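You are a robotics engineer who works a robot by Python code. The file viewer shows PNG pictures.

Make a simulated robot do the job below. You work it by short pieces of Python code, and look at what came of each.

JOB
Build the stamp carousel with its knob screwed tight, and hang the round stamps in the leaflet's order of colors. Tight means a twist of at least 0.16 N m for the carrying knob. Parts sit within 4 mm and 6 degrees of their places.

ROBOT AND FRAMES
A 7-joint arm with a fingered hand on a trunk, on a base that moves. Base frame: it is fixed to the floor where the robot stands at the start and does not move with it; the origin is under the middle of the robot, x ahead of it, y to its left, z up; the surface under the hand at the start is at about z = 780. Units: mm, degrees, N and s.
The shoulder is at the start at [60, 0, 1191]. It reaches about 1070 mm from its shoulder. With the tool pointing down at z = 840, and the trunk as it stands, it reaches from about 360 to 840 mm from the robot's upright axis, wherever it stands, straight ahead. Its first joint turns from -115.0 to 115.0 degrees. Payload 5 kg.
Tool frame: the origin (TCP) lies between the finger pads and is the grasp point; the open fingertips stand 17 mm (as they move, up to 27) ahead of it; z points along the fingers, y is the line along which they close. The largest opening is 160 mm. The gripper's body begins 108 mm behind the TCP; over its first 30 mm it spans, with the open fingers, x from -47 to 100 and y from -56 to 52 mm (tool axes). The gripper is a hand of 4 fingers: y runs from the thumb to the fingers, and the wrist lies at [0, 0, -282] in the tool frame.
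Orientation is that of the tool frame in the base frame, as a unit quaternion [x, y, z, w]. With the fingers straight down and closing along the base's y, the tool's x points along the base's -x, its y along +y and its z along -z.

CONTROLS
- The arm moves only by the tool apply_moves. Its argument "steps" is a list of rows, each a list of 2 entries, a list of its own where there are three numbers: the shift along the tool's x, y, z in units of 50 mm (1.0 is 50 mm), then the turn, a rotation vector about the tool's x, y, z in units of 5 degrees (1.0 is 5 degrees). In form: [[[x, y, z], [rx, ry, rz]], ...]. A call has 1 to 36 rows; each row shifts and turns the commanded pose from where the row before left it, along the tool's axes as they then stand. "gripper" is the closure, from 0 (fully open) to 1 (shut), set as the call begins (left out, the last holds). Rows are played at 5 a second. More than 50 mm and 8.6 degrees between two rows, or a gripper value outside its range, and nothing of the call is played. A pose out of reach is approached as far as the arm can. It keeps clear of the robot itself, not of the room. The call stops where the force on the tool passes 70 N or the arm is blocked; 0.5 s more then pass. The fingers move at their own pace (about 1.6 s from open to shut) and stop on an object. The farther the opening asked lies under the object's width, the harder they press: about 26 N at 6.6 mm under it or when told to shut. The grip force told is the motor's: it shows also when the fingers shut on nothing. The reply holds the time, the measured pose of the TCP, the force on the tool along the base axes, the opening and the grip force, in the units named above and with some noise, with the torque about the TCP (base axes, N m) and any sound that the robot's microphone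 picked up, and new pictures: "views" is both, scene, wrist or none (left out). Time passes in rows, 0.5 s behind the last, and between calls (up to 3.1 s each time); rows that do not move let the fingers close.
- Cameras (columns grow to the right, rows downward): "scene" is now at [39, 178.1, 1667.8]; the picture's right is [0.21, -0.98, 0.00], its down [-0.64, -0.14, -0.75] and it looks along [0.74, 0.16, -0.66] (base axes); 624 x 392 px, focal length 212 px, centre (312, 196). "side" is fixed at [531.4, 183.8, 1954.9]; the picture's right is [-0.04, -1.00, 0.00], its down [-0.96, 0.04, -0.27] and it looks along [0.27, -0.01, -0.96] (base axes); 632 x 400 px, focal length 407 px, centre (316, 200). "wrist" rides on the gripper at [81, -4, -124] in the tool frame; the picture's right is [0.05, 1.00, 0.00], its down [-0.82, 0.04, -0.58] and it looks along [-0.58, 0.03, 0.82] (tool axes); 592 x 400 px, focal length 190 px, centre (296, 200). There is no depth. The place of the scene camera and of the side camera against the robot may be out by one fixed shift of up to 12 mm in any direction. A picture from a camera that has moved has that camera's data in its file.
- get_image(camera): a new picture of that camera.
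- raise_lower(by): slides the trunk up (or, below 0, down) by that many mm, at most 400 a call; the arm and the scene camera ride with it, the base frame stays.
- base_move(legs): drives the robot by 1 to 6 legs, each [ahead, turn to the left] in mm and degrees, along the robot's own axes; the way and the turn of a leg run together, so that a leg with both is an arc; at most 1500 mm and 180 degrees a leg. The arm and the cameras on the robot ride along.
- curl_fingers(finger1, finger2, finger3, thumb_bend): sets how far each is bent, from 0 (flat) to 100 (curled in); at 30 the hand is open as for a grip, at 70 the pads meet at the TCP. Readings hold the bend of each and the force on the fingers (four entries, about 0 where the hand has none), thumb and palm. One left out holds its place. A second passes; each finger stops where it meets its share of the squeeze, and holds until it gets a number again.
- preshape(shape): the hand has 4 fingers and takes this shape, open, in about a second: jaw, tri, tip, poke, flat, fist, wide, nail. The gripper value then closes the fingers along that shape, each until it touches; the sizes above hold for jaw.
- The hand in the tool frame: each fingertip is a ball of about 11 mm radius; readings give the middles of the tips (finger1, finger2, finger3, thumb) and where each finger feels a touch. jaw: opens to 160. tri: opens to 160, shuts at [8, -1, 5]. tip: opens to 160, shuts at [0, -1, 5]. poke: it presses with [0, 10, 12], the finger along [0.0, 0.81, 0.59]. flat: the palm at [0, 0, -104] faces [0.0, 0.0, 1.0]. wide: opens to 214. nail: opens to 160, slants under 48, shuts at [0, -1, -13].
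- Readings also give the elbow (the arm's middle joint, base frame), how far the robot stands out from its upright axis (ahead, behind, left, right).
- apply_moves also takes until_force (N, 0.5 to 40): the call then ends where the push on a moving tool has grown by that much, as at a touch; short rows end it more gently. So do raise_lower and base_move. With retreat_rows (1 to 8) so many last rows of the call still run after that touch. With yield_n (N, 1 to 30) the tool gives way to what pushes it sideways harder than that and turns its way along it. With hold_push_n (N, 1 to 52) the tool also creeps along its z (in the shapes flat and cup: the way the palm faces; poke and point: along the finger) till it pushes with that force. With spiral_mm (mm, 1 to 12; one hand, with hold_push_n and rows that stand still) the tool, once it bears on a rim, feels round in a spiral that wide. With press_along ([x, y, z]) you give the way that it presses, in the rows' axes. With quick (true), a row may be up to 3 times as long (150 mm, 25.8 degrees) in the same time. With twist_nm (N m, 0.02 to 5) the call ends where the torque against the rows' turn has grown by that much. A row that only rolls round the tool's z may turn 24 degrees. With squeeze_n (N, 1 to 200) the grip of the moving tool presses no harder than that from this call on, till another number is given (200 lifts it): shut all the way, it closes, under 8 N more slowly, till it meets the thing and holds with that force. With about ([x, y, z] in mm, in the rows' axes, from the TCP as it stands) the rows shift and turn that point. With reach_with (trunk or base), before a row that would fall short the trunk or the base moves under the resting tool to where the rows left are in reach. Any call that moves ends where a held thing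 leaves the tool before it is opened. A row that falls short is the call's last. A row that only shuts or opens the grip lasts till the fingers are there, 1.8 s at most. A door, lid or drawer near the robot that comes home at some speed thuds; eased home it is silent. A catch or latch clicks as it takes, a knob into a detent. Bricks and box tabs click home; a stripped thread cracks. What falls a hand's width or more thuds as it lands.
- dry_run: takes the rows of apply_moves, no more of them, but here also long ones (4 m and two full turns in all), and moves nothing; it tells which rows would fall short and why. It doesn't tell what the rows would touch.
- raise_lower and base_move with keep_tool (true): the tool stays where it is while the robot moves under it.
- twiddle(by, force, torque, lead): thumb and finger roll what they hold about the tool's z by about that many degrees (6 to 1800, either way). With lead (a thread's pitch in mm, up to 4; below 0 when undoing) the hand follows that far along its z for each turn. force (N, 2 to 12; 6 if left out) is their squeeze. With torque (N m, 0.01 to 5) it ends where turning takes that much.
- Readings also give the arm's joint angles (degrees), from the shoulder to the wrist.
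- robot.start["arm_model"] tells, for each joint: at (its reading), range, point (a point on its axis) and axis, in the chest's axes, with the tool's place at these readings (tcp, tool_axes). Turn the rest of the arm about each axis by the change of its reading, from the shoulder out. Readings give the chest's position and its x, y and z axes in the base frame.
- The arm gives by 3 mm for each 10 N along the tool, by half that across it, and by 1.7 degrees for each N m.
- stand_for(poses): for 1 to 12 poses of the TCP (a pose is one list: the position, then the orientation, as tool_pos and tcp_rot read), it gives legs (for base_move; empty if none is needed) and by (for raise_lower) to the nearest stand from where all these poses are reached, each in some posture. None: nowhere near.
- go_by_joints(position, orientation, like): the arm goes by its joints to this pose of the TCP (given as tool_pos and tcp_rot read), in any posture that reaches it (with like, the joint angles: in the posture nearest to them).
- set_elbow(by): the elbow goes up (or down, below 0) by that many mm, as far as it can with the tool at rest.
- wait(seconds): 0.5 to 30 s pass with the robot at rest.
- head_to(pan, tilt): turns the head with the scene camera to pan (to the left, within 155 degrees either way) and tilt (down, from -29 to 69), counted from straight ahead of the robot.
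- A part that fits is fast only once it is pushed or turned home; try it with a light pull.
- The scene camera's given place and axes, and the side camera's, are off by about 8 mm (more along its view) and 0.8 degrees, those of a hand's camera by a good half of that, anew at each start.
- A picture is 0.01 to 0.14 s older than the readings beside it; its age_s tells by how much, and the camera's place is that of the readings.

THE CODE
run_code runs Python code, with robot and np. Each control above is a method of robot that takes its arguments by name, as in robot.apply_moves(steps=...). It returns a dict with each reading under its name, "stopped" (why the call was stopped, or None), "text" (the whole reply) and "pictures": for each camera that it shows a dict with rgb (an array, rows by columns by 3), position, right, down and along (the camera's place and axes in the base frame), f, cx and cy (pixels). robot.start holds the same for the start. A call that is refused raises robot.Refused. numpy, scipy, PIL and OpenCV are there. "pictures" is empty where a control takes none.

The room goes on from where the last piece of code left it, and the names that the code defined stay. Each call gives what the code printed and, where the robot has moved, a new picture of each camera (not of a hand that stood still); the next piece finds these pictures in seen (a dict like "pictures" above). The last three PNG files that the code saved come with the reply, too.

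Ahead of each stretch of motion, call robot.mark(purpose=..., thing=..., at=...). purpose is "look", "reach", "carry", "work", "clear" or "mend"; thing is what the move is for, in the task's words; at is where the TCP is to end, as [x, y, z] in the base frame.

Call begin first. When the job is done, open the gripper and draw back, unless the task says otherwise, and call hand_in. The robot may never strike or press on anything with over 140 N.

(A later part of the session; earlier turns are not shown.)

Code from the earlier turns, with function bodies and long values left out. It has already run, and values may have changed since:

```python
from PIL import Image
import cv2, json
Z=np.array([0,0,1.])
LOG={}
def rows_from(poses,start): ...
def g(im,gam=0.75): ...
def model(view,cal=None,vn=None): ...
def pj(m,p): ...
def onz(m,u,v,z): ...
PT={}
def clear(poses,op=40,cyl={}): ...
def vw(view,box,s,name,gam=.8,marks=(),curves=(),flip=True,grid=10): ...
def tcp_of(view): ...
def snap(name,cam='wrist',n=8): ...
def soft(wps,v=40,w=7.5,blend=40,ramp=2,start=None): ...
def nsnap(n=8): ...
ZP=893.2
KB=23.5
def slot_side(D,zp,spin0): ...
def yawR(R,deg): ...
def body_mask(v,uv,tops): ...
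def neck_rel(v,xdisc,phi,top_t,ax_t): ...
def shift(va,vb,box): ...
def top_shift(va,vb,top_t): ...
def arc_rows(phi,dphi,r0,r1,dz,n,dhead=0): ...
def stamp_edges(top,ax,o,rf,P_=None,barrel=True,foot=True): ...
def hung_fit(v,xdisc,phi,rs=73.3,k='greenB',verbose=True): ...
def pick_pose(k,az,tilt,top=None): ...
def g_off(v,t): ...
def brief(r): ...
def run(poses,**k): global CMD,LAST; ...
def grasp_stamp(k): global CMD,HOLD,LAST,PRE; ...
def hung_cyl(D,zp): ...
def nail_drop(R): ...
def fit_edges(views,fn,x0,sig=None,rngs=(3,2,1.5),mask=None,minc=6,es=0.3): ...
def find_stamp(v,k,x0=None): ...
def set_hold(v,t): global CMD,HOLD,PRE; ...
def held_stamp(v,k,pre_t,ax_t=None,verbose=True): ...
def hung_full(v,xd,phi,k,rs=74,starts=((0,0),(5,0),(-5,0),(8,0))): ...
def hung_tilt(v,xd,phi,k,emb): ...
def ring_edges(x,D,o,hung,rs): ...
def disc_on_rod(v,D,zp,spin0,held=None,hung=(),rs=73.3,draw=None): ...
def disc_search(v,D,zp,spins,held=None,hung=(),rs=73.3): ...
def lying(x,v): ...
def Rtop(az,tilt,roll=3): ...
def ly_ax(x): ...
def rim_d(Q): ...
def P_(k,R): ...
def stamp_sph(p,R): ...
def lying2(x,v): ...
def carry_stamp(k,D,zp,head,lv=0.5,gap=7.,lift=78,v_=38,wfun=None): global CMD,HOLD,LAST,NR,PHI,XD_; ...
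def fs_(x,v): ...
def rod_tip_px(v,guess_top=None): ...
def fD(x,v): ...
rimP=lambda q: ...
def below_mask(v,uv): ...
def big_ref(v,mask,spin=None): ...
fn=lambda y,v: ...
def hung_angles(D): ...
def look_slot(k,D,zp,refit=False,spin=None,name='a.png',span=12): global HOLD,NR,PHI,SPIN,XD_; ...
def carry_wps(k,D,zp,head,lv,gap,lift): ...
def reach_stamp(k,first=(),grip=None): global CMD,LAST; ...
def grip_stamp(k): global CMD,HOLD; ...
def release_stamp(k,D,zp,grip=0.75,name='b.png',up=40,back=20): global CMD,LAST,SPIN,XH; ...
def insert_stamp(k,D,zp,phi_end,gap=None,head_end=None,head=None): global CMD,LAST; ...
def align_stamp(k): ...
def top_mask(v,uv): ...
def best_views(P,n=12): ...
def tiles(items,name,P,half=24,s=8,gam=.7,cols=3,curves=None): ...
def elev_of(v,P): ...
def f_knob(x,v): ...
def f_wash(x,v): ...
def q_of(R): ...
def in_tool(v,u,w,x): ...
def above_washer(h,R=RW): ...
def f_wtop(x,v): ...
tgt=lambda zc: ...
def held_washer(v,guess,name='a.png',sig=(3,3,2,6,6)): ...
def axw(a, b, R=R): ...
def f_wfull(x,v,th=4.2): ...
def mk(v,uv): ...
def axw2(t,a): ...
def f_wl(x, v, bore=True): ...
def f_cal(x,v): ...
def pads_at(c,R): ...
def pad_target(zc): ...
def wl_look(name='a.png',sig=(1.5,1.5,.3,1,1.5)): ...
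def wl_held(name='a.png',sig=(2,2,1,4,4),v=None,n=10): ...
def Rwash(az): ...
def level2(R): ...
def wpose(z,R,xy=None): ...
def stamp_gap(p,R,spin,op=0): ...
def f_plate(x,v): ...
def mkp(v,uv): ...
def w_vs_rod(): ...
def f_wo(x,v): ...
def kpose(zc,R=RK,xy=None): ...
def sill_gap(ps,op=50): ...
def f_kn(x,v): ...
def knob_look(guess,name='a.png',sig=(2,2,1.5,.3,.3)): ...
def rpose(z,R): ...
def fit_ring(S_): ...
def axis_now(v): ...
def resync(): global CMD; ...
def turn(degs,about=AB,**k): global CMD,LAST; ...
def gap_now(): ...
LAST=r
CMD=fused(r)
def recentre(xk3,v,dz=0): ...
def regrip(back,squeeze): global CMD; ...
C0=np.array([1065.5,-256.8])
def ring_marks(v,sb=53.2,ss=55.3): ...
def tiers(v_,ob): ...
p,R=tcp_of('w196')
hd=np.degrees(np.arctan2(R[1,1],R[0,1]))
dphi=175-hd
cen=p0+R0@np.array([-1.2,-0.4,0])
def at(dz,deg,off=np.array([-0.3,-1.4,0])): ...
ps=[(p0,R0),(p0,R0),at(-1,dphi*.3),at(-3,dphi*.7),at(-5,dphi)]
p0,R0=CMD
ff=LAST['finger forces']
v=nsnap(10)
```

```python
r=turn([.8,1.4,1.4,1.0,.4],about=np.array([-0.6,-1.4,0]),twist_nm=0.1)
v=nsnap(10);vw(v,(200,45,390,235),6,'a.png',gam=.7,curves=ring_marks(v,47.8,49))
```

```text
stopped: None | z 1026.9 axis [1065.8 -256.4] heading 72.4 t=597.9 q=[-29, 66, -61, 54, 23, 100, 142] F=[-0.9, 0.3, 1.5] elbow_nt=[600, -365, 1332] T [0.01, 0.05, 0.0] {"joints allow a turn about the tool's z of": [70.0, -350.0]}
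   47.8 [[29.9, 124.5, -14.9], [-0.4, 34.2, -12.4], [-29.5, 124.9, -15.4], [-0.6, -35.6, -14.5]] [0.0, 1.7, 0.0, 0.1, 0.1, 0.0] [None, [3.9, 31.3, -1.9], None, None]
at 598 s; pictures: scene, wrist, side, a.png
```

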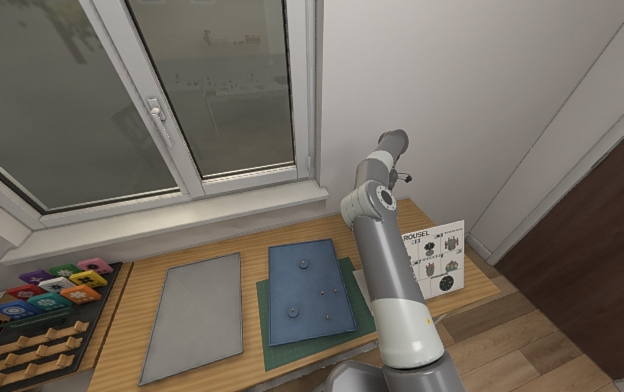

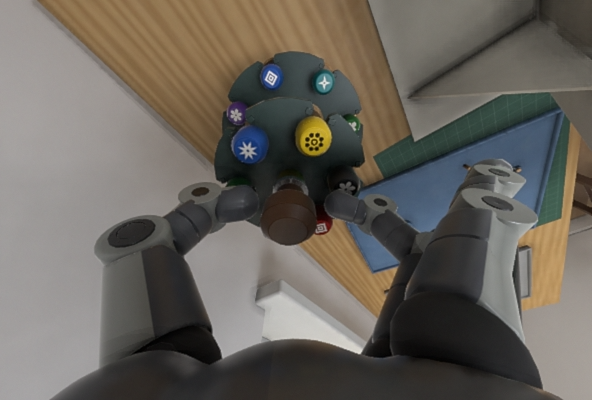

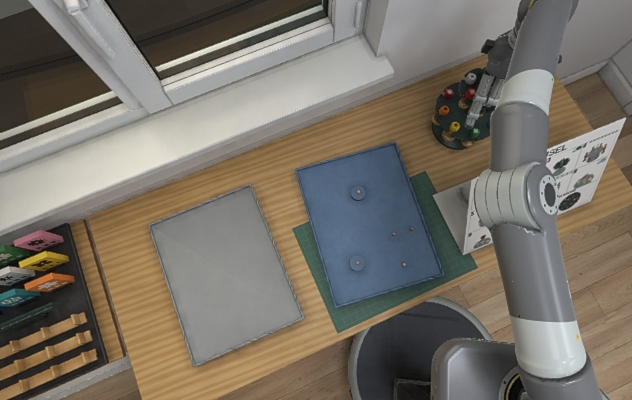

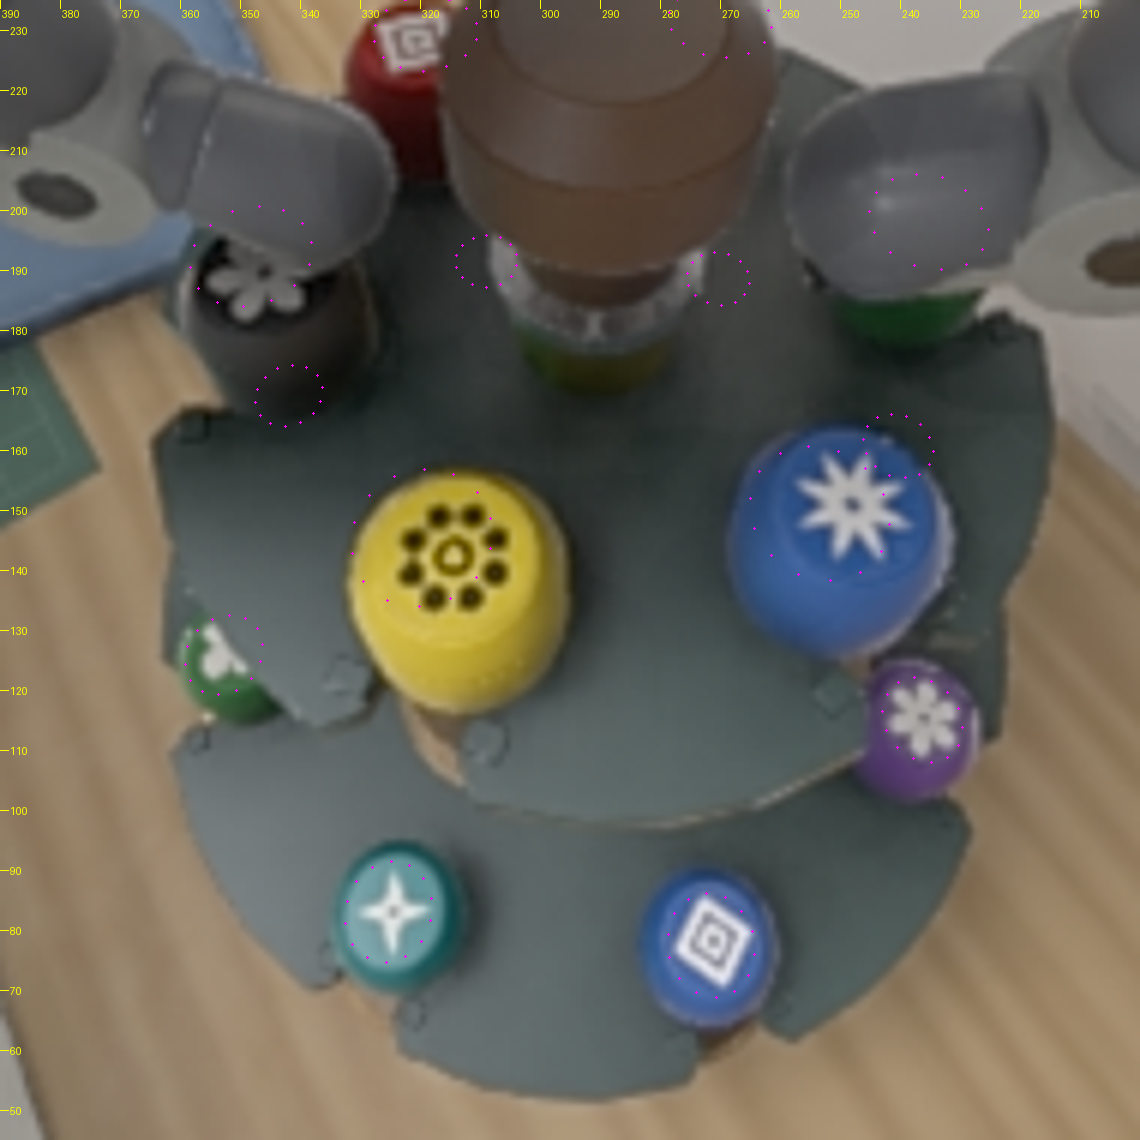

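```python
y2=tiers(v,dict(teal=(324.4,83.3),blueB=(271,78.3),purple=(236,115.5),yellowS=(314.3,142.5),blueS=(247.8,151.2)))
m=model(v);b=onz(m,346,189.8,1030)[:2]-y2[:2];print('black',np.linalg.norm(b),np.degrees(np.arctan2(b[1],b[0])))
for v_,ob in(('w197',dict(a=(324.4,146),b=(257.8,143.4),t=(335.9,91.4),bb=(285.6,74.4),p=(242.2,103.2))),('w198',dict(a=(319.9,143.2),b=(252.7,145.6),t=(330.2,85.5),bb=(277.7,75.1),p=(238.6,109))),(v,dict(a=(314.3,142.5),b=(247.8,151.2),t=(324.4,83.3),bb=(271,78.3),p=(236,115.5)))):
    m=model(v_);P={k:onz(m,*uv,1030 if k in'ab' else ZP+KB) for k,uv in ob.items()};d1=P['b']-P['a'];d2=P['p']-P['t']
    print(v_,'white from chord %.1f'%(np.degrees(np.arctan2(d1[1],d1[0]))%360-300),'red from chord %.1f'%(np.degrees(np.arctan2(d2[1],d2[0]))%360-315+(360 if np.degrees(np.arctan2(d2[1],d2[0]))%360<180 else 0)))
```

```text
w199 axis [1066.1 -257. ] big red 47.9  white 53.4  radii 72.8 43.8 res 0.3
black 41.936144587012244 172.25900835933797
w197 white from chord 55.2 red from chord 48.8
w198 white from chord 52.7 red from chord 48.2
w199 white from chord 53.0 red from chord 48.1
at 598 s; pictures: none, as the robot has not moved
```

```python
p0,R0=CMD;s_=R0@np.array([0,-1.5,0])
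pre=[(p0+Z*2,R0),(p0+Z*7+s_*.6,R0),(p0+Z*18+s_,R0),(p0+Z*36+s_,R0),(p0+Z*54+s_,R0),(p0+Z*66+s_,R0)]
END=np.array([830,-330,1190.])
robot.mark(purpose='clear',thing='finished stamp carousel',at=END.tolist())
ps2=soft([(pre[-1][0]+Z*45,R0),(END,yawR(R0,25))],v=40,w=7,blend=30,start=pre[-1])
print(robot.dry_run(steps=rows_from(pre+ps2,CMD))['text'],clear(ps2,160,{'knob':(np.array([*C0,1067]),18)}))
r=run(pre);vf=nsnap(10)
r=run(ps2,gripper=0.0)
snap('s20','side',12);snap('c20','scene',12);vl=nsnap(10)
vw(vf,(210,45,380,205),7,'a.png',gam=.7,curves=ring_marks(vf,48,53))
vw('s20',(420,50,530,160),10,'b.png',gam=.7)
u_,w_=pj(model('c20'),[*C0,930]).round().astype(int);vw('c20',(u_-40,w_-45,u_+40,w_+45),12,'c.png',gam=.7)
```

```text
every row is in reach
fingertips at the last pose, as now bent (base frame): [[708.0, -376.0, 1202.0], [794.0, -334.0, 1199.0], [700.0, -316.0, 1202.0], [864.0, -325.0, 1202.0]] {}
 err [-1.6 -0.2 -1. ] 0.2 t=599.6 q=[-27, 63, -62, 48, 16, 109, 141] F=[0.6, 0.1, -0.2] elbow_nt=[590, -380, 1350]
 err [-1.9 -0.9 -3.7] 0.4 t=602.0 q=[-53, 26, -74, 99, 0, 89, 111] F=[0.4, 0.2, 0.1] elbow_nt=[416, -290, 1533]
at 602 s; pictures: scene, wrist, side, a.png, b.png, c.png
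```

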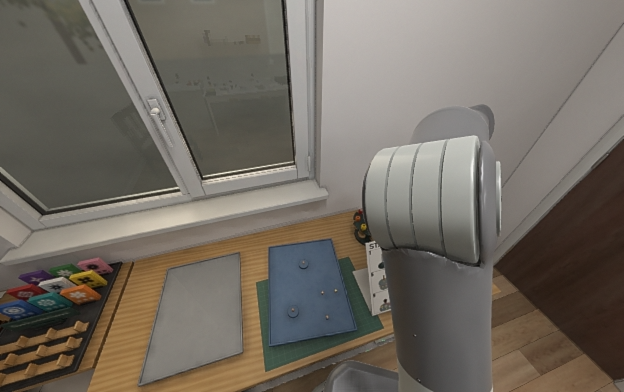

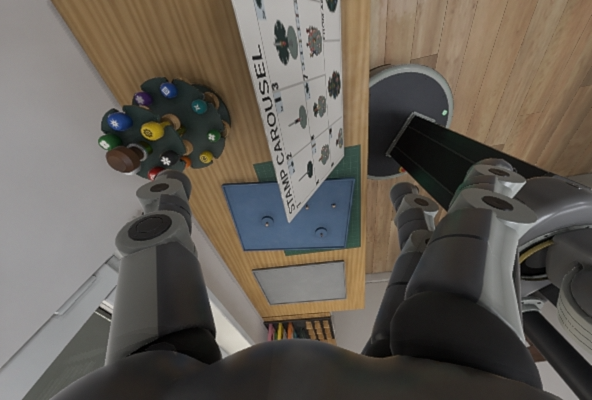

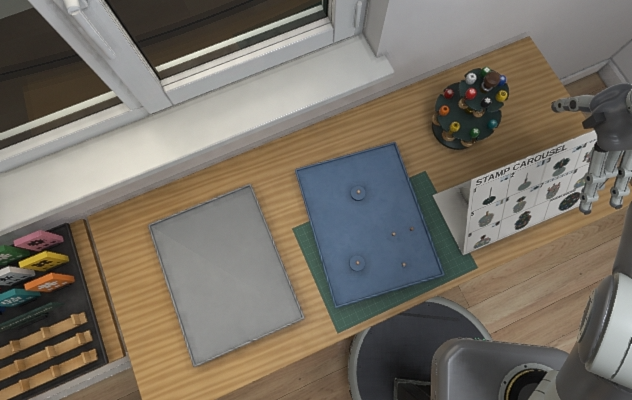

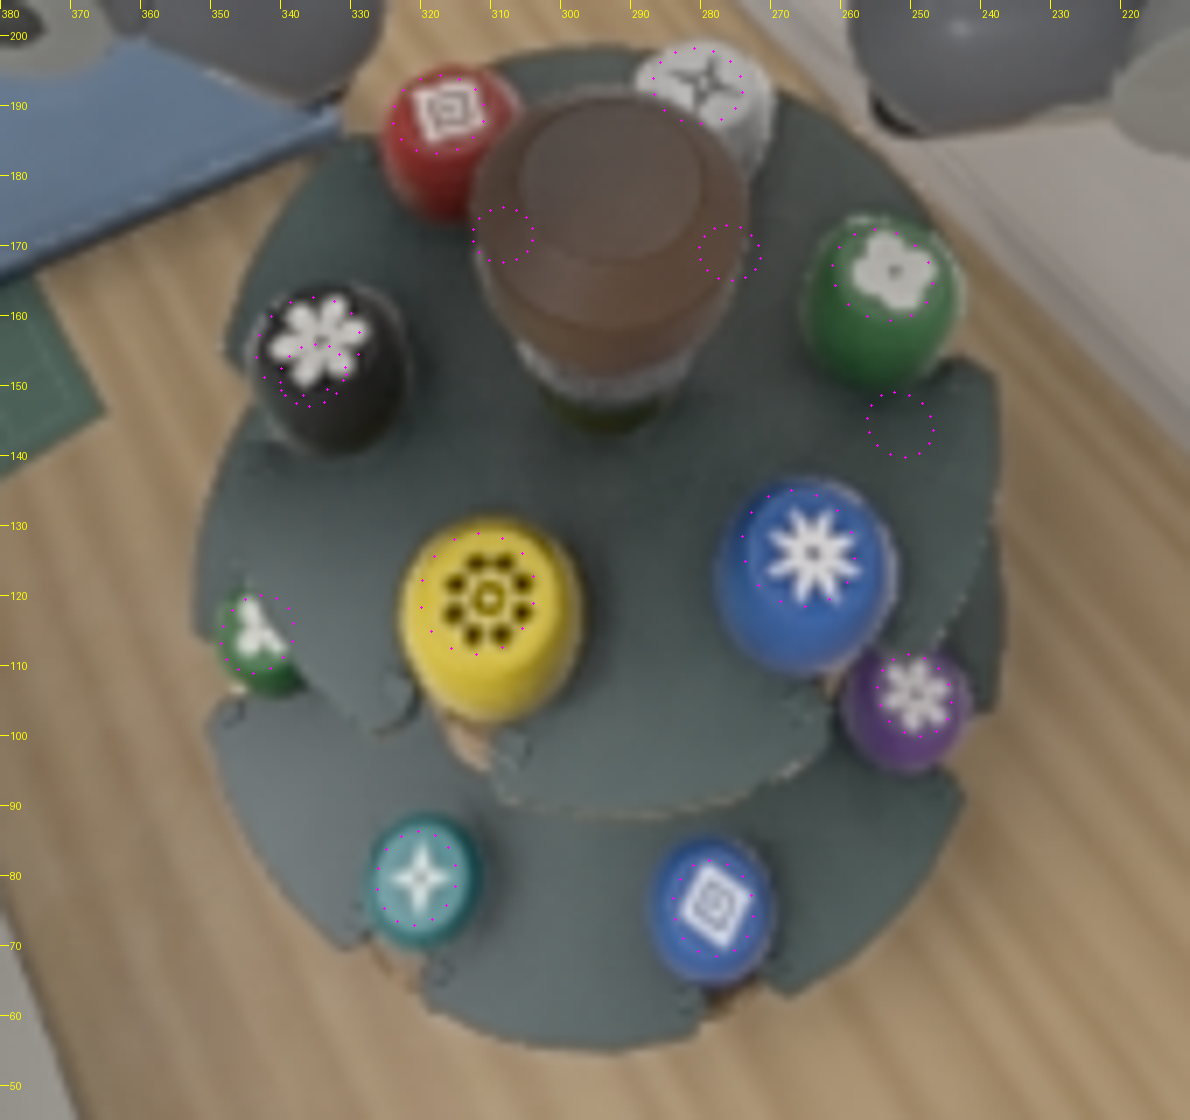

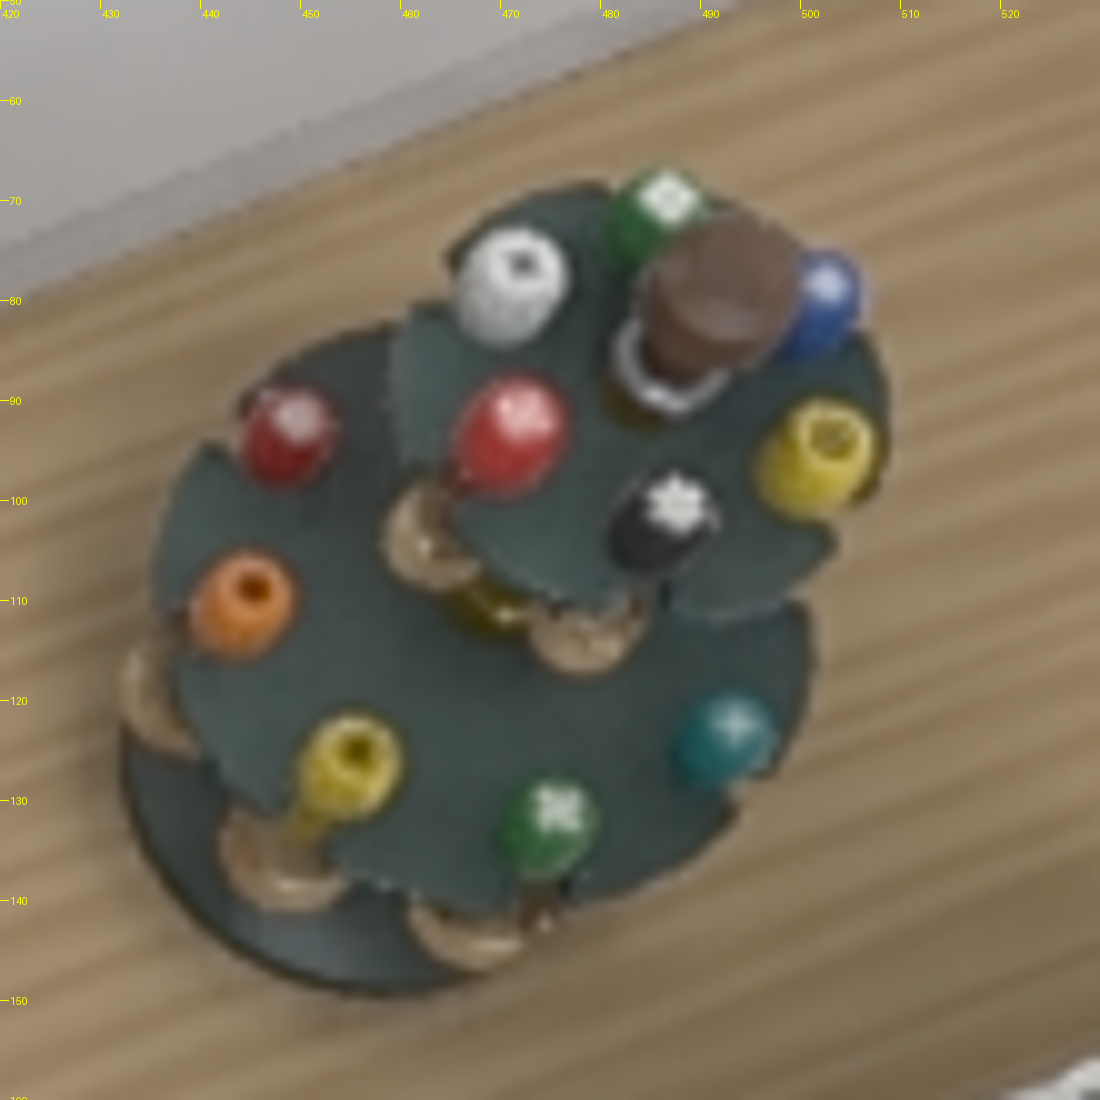

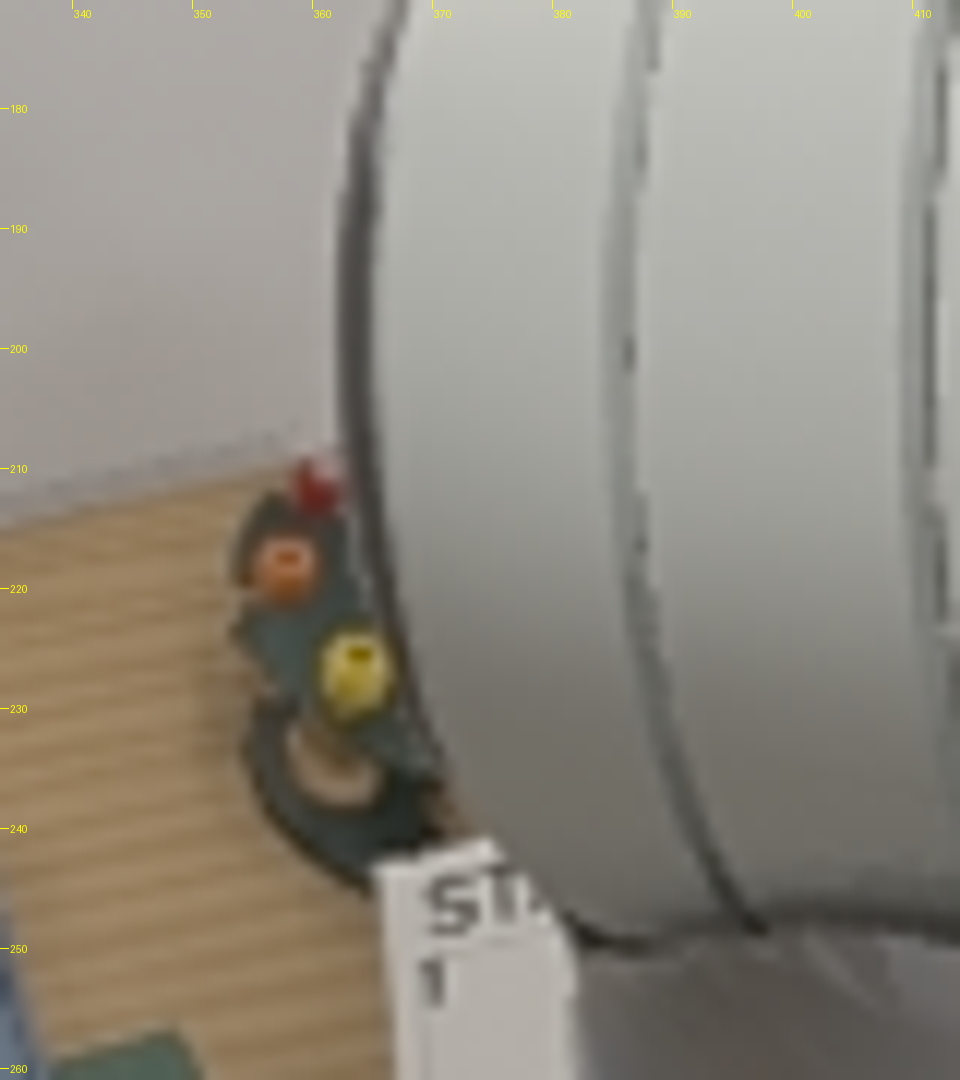

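```python
yf=tiers(vf,dict(teal=(319.9,79.9),blueB=(277.9,75.9),purple=(249.2,105.9),yellowS=(310.2,119.5),blueS=(263.8,126),greenS=(252.3,166.3),black=(334.2,156.5),redS=(315.8,189.4),white=(279.5,193)))
m=model(vf)
for k,uv in dict(yellowS=(310.2,119.5),blueS=(263.8,126),greenS=(252.3,166.3),black=(334.2,156.5),redS=(315.8,189.4),white=(279.5,193)).items():
    d=onz(m,*uv,1030)[:2]-yf[:2];print(k,round(np.linalg.norm(d),1),round(np.degrees(np.arctan2(d[1],d[0]))%360,1))
vw(vl,(85,60,245,190),8,'a.png',gam=.7,flip=False)
A=Image.fromarray(g(LOG['s0']['rgb'],.8).astype(np.uint8));B=Image.fromarray(g(LOG['s20']['rgb'],.8).astype(np.uint8))
Image.blend(A,B,.5).resize((1264,800),Image.BICUBIC).save('b.png')
# the leaflet's last panel, from the nearest stored view
o=PT['lfBL'];P9=o+(PT['lfBR']-o)*.62+(PT['lfTL']-o)*.15
bv=[b for b in best_views(P9,60) if abs(b[7])<75];print(bv[:6])
vw('c10',(360,215,480,320),10,'c.png',gam=.8)
```

```text
w200 axis [1066.9 -257. ] big red 47.4  white 52.9  radii 72.8 43.4 res 0.8
yellowS 43.9 233.5
blueS 44.0 292.8
greenS 43.4 353.4
black 42.7 172.1
redS 43.4 112.1
white 42.9 53.6
[(146, 'w2', [434.0, 52.0], 214, 'elev', 41, 'az', 62), (551, 'w141', [64.0, 309.0], 925, 'elev', 8, 'az', -73), (551, 'w142', [64.0, 309.0], 925, 'elev', 8, 'az', -73), (553, 'w140', [66.0, 309.0], 924, 'elev', 8, 'az', -73), (570, 'w139', [72.0, 294.0], 925, 'elev', 10, 'az', -73), (575, 'w109', [224.0, 288.0], 670, 'elev', 5, 'az', -73)]
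at 602 s; pictures: a.png, b.png, c.png
```

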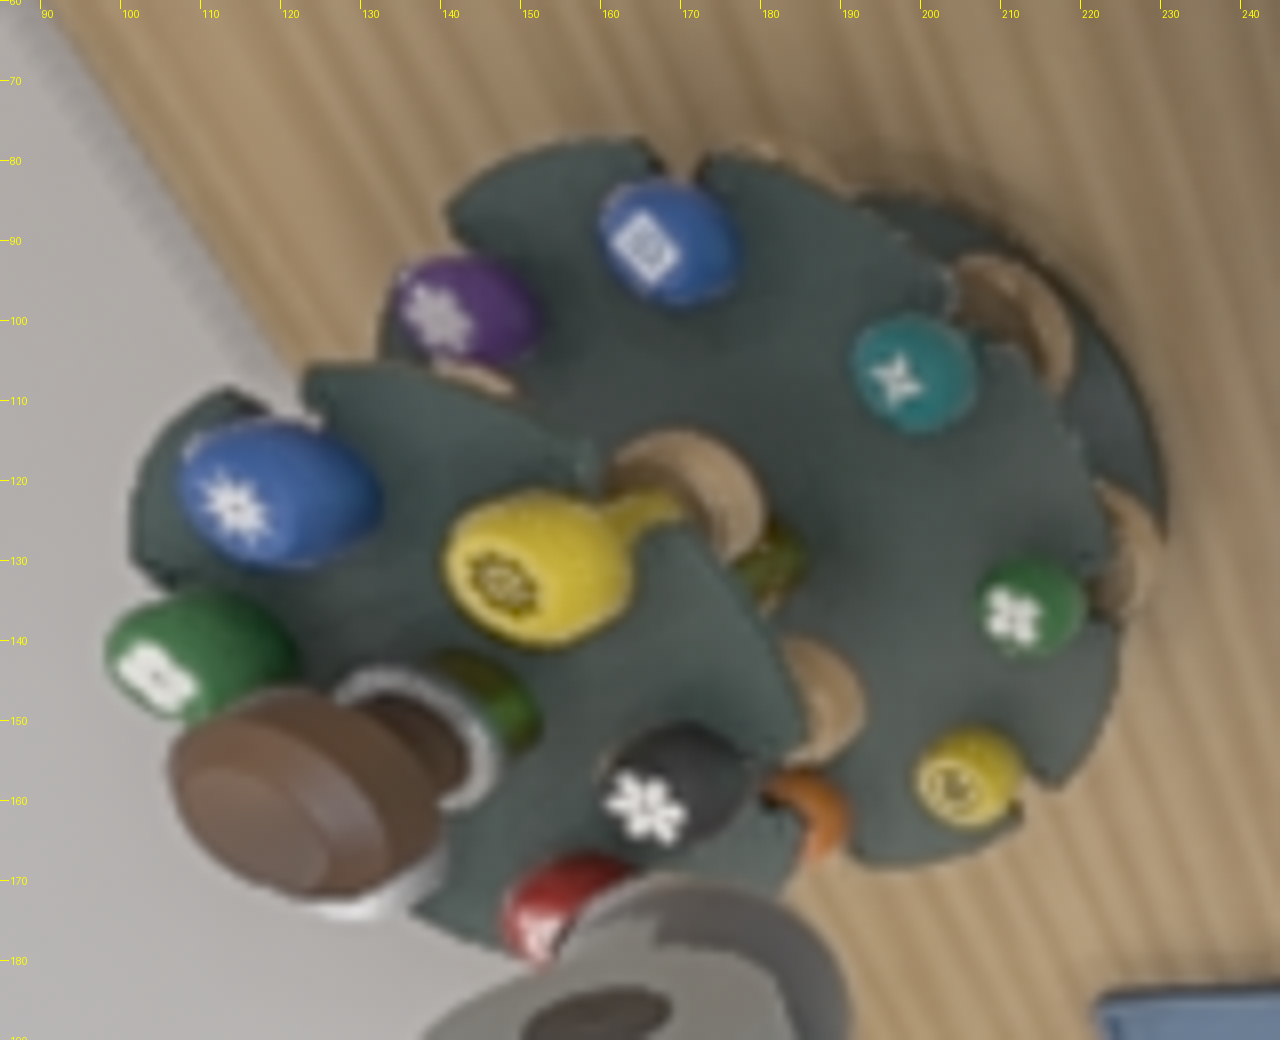

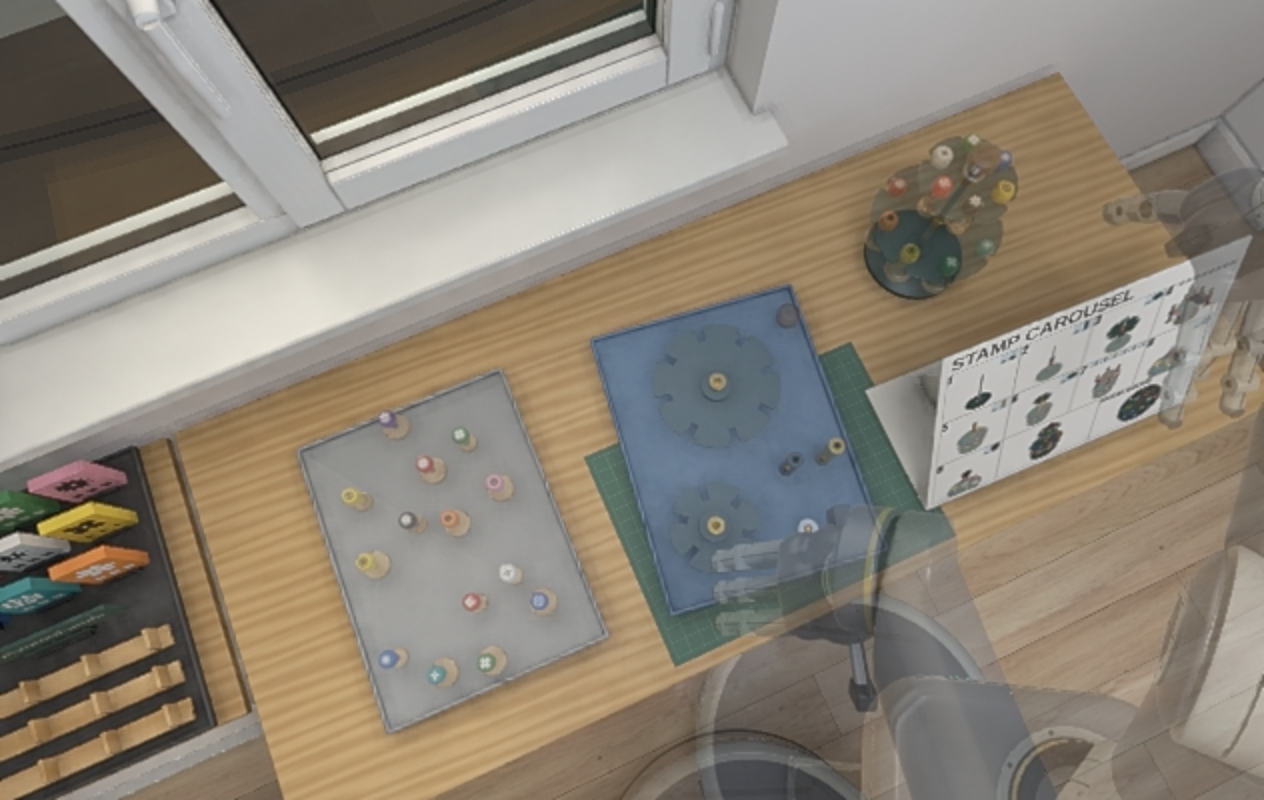

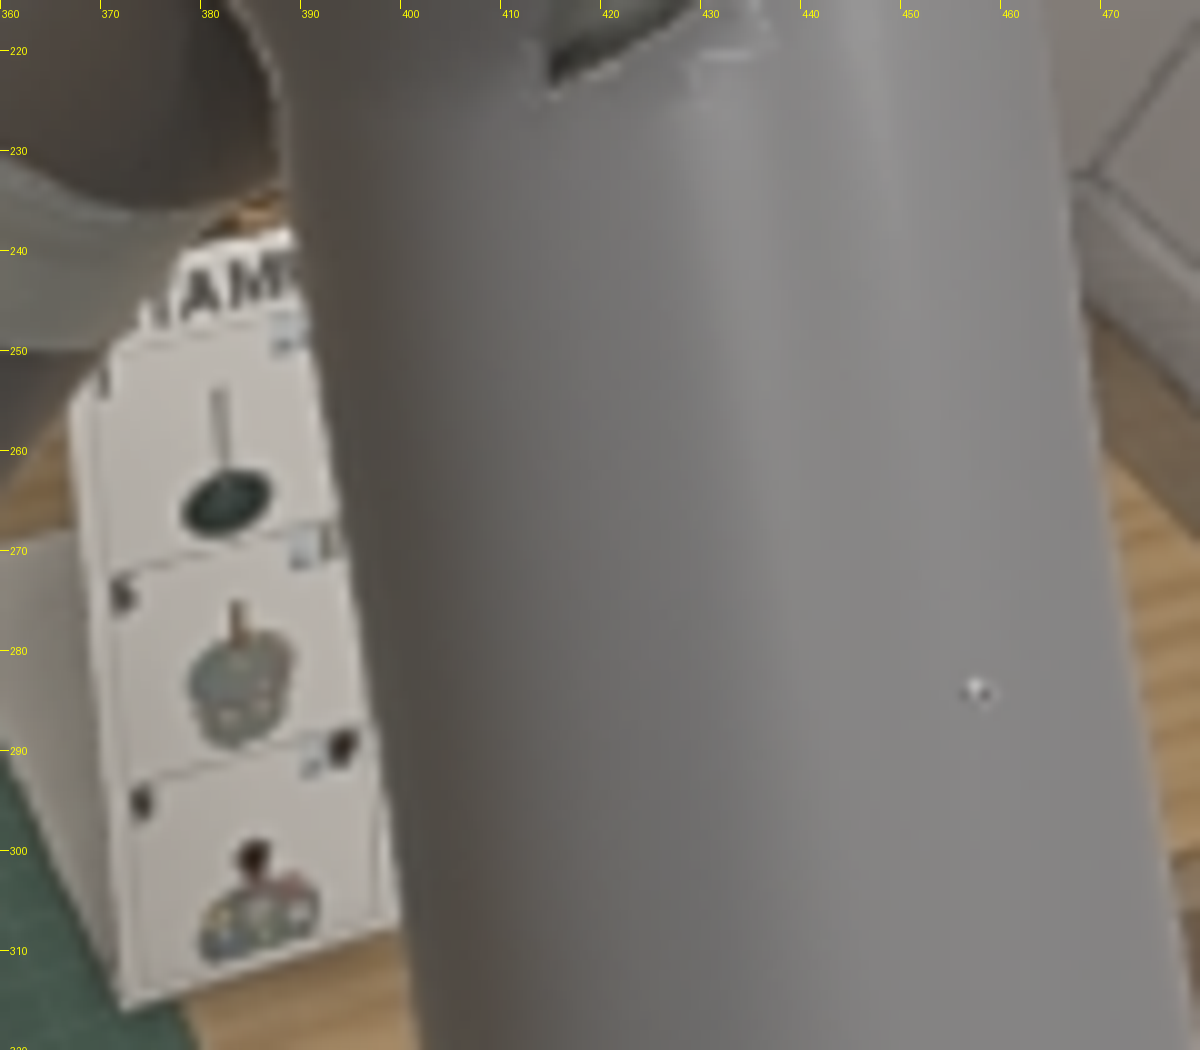

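```python
o=PT['lfBL'];U=PT['lfBR']-o;V=PT['lfTL']-o;W_,H_=1260,int(1260*np.linalg.norm(V)/np.linalg.norm(U))
aa,bb=np.meshgrid(np.linspace(0,1,W_),np.linspace(1,0,H_));Pw=o+aa[...,None]*U+bb[...,None]*V
uv=pj(model('w2'),Pw).astype(np.float32)
im=cv2.remap(LOG['w2']['rgb'].astype(np.float32),uv[...,0],uv[...,1],cv2.INTER_CUBIC)
Image.fromarray(g(np.clip(im,0,255),.7).astype(np.uint8)).save('a.png');print(LAST['gripper_width'],LAST['tool_pos'])
```

```text
159.1 [828.1, -330.9, 1186.3]
at 602 s; pictures: a.png
```

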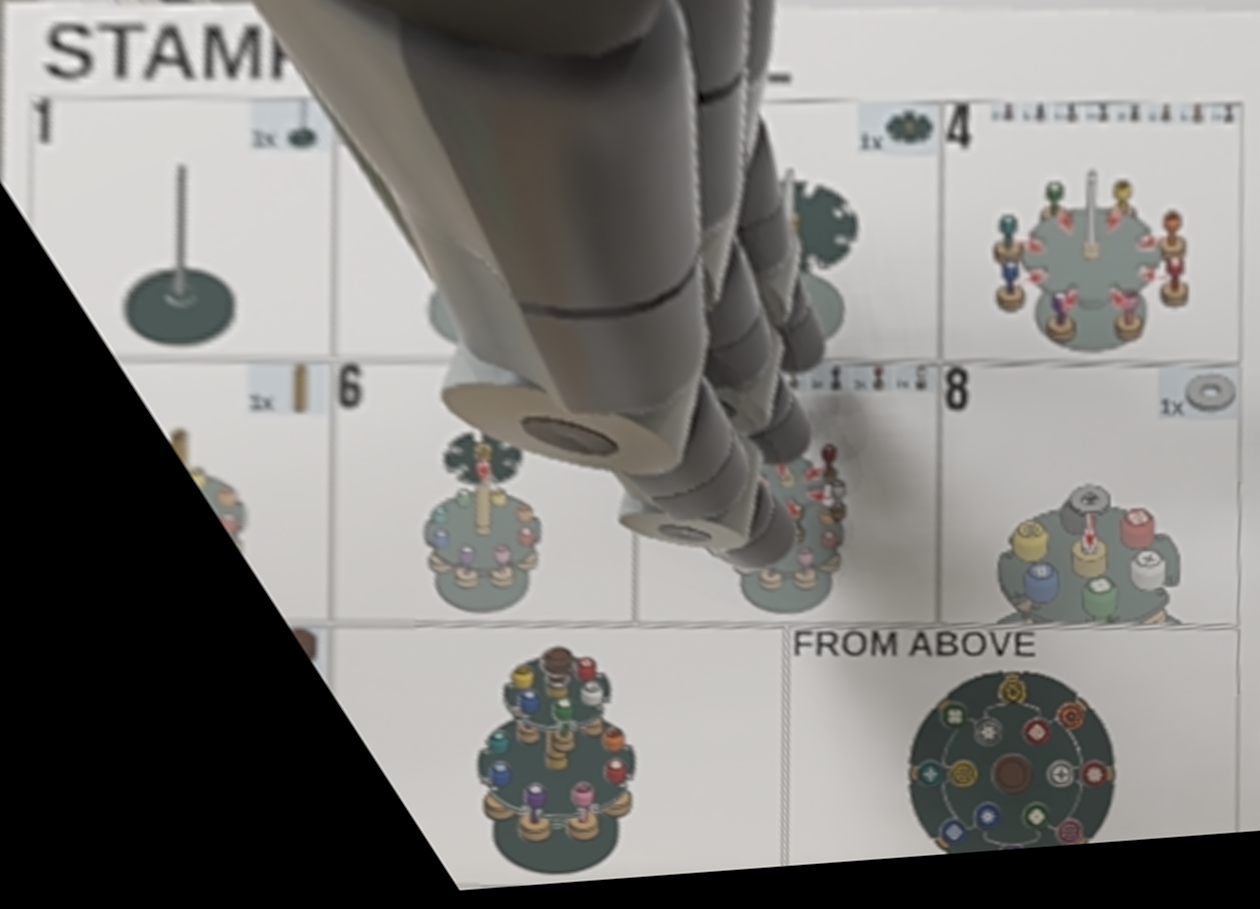

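Request:
hand_in()

```text
Handed in.
```

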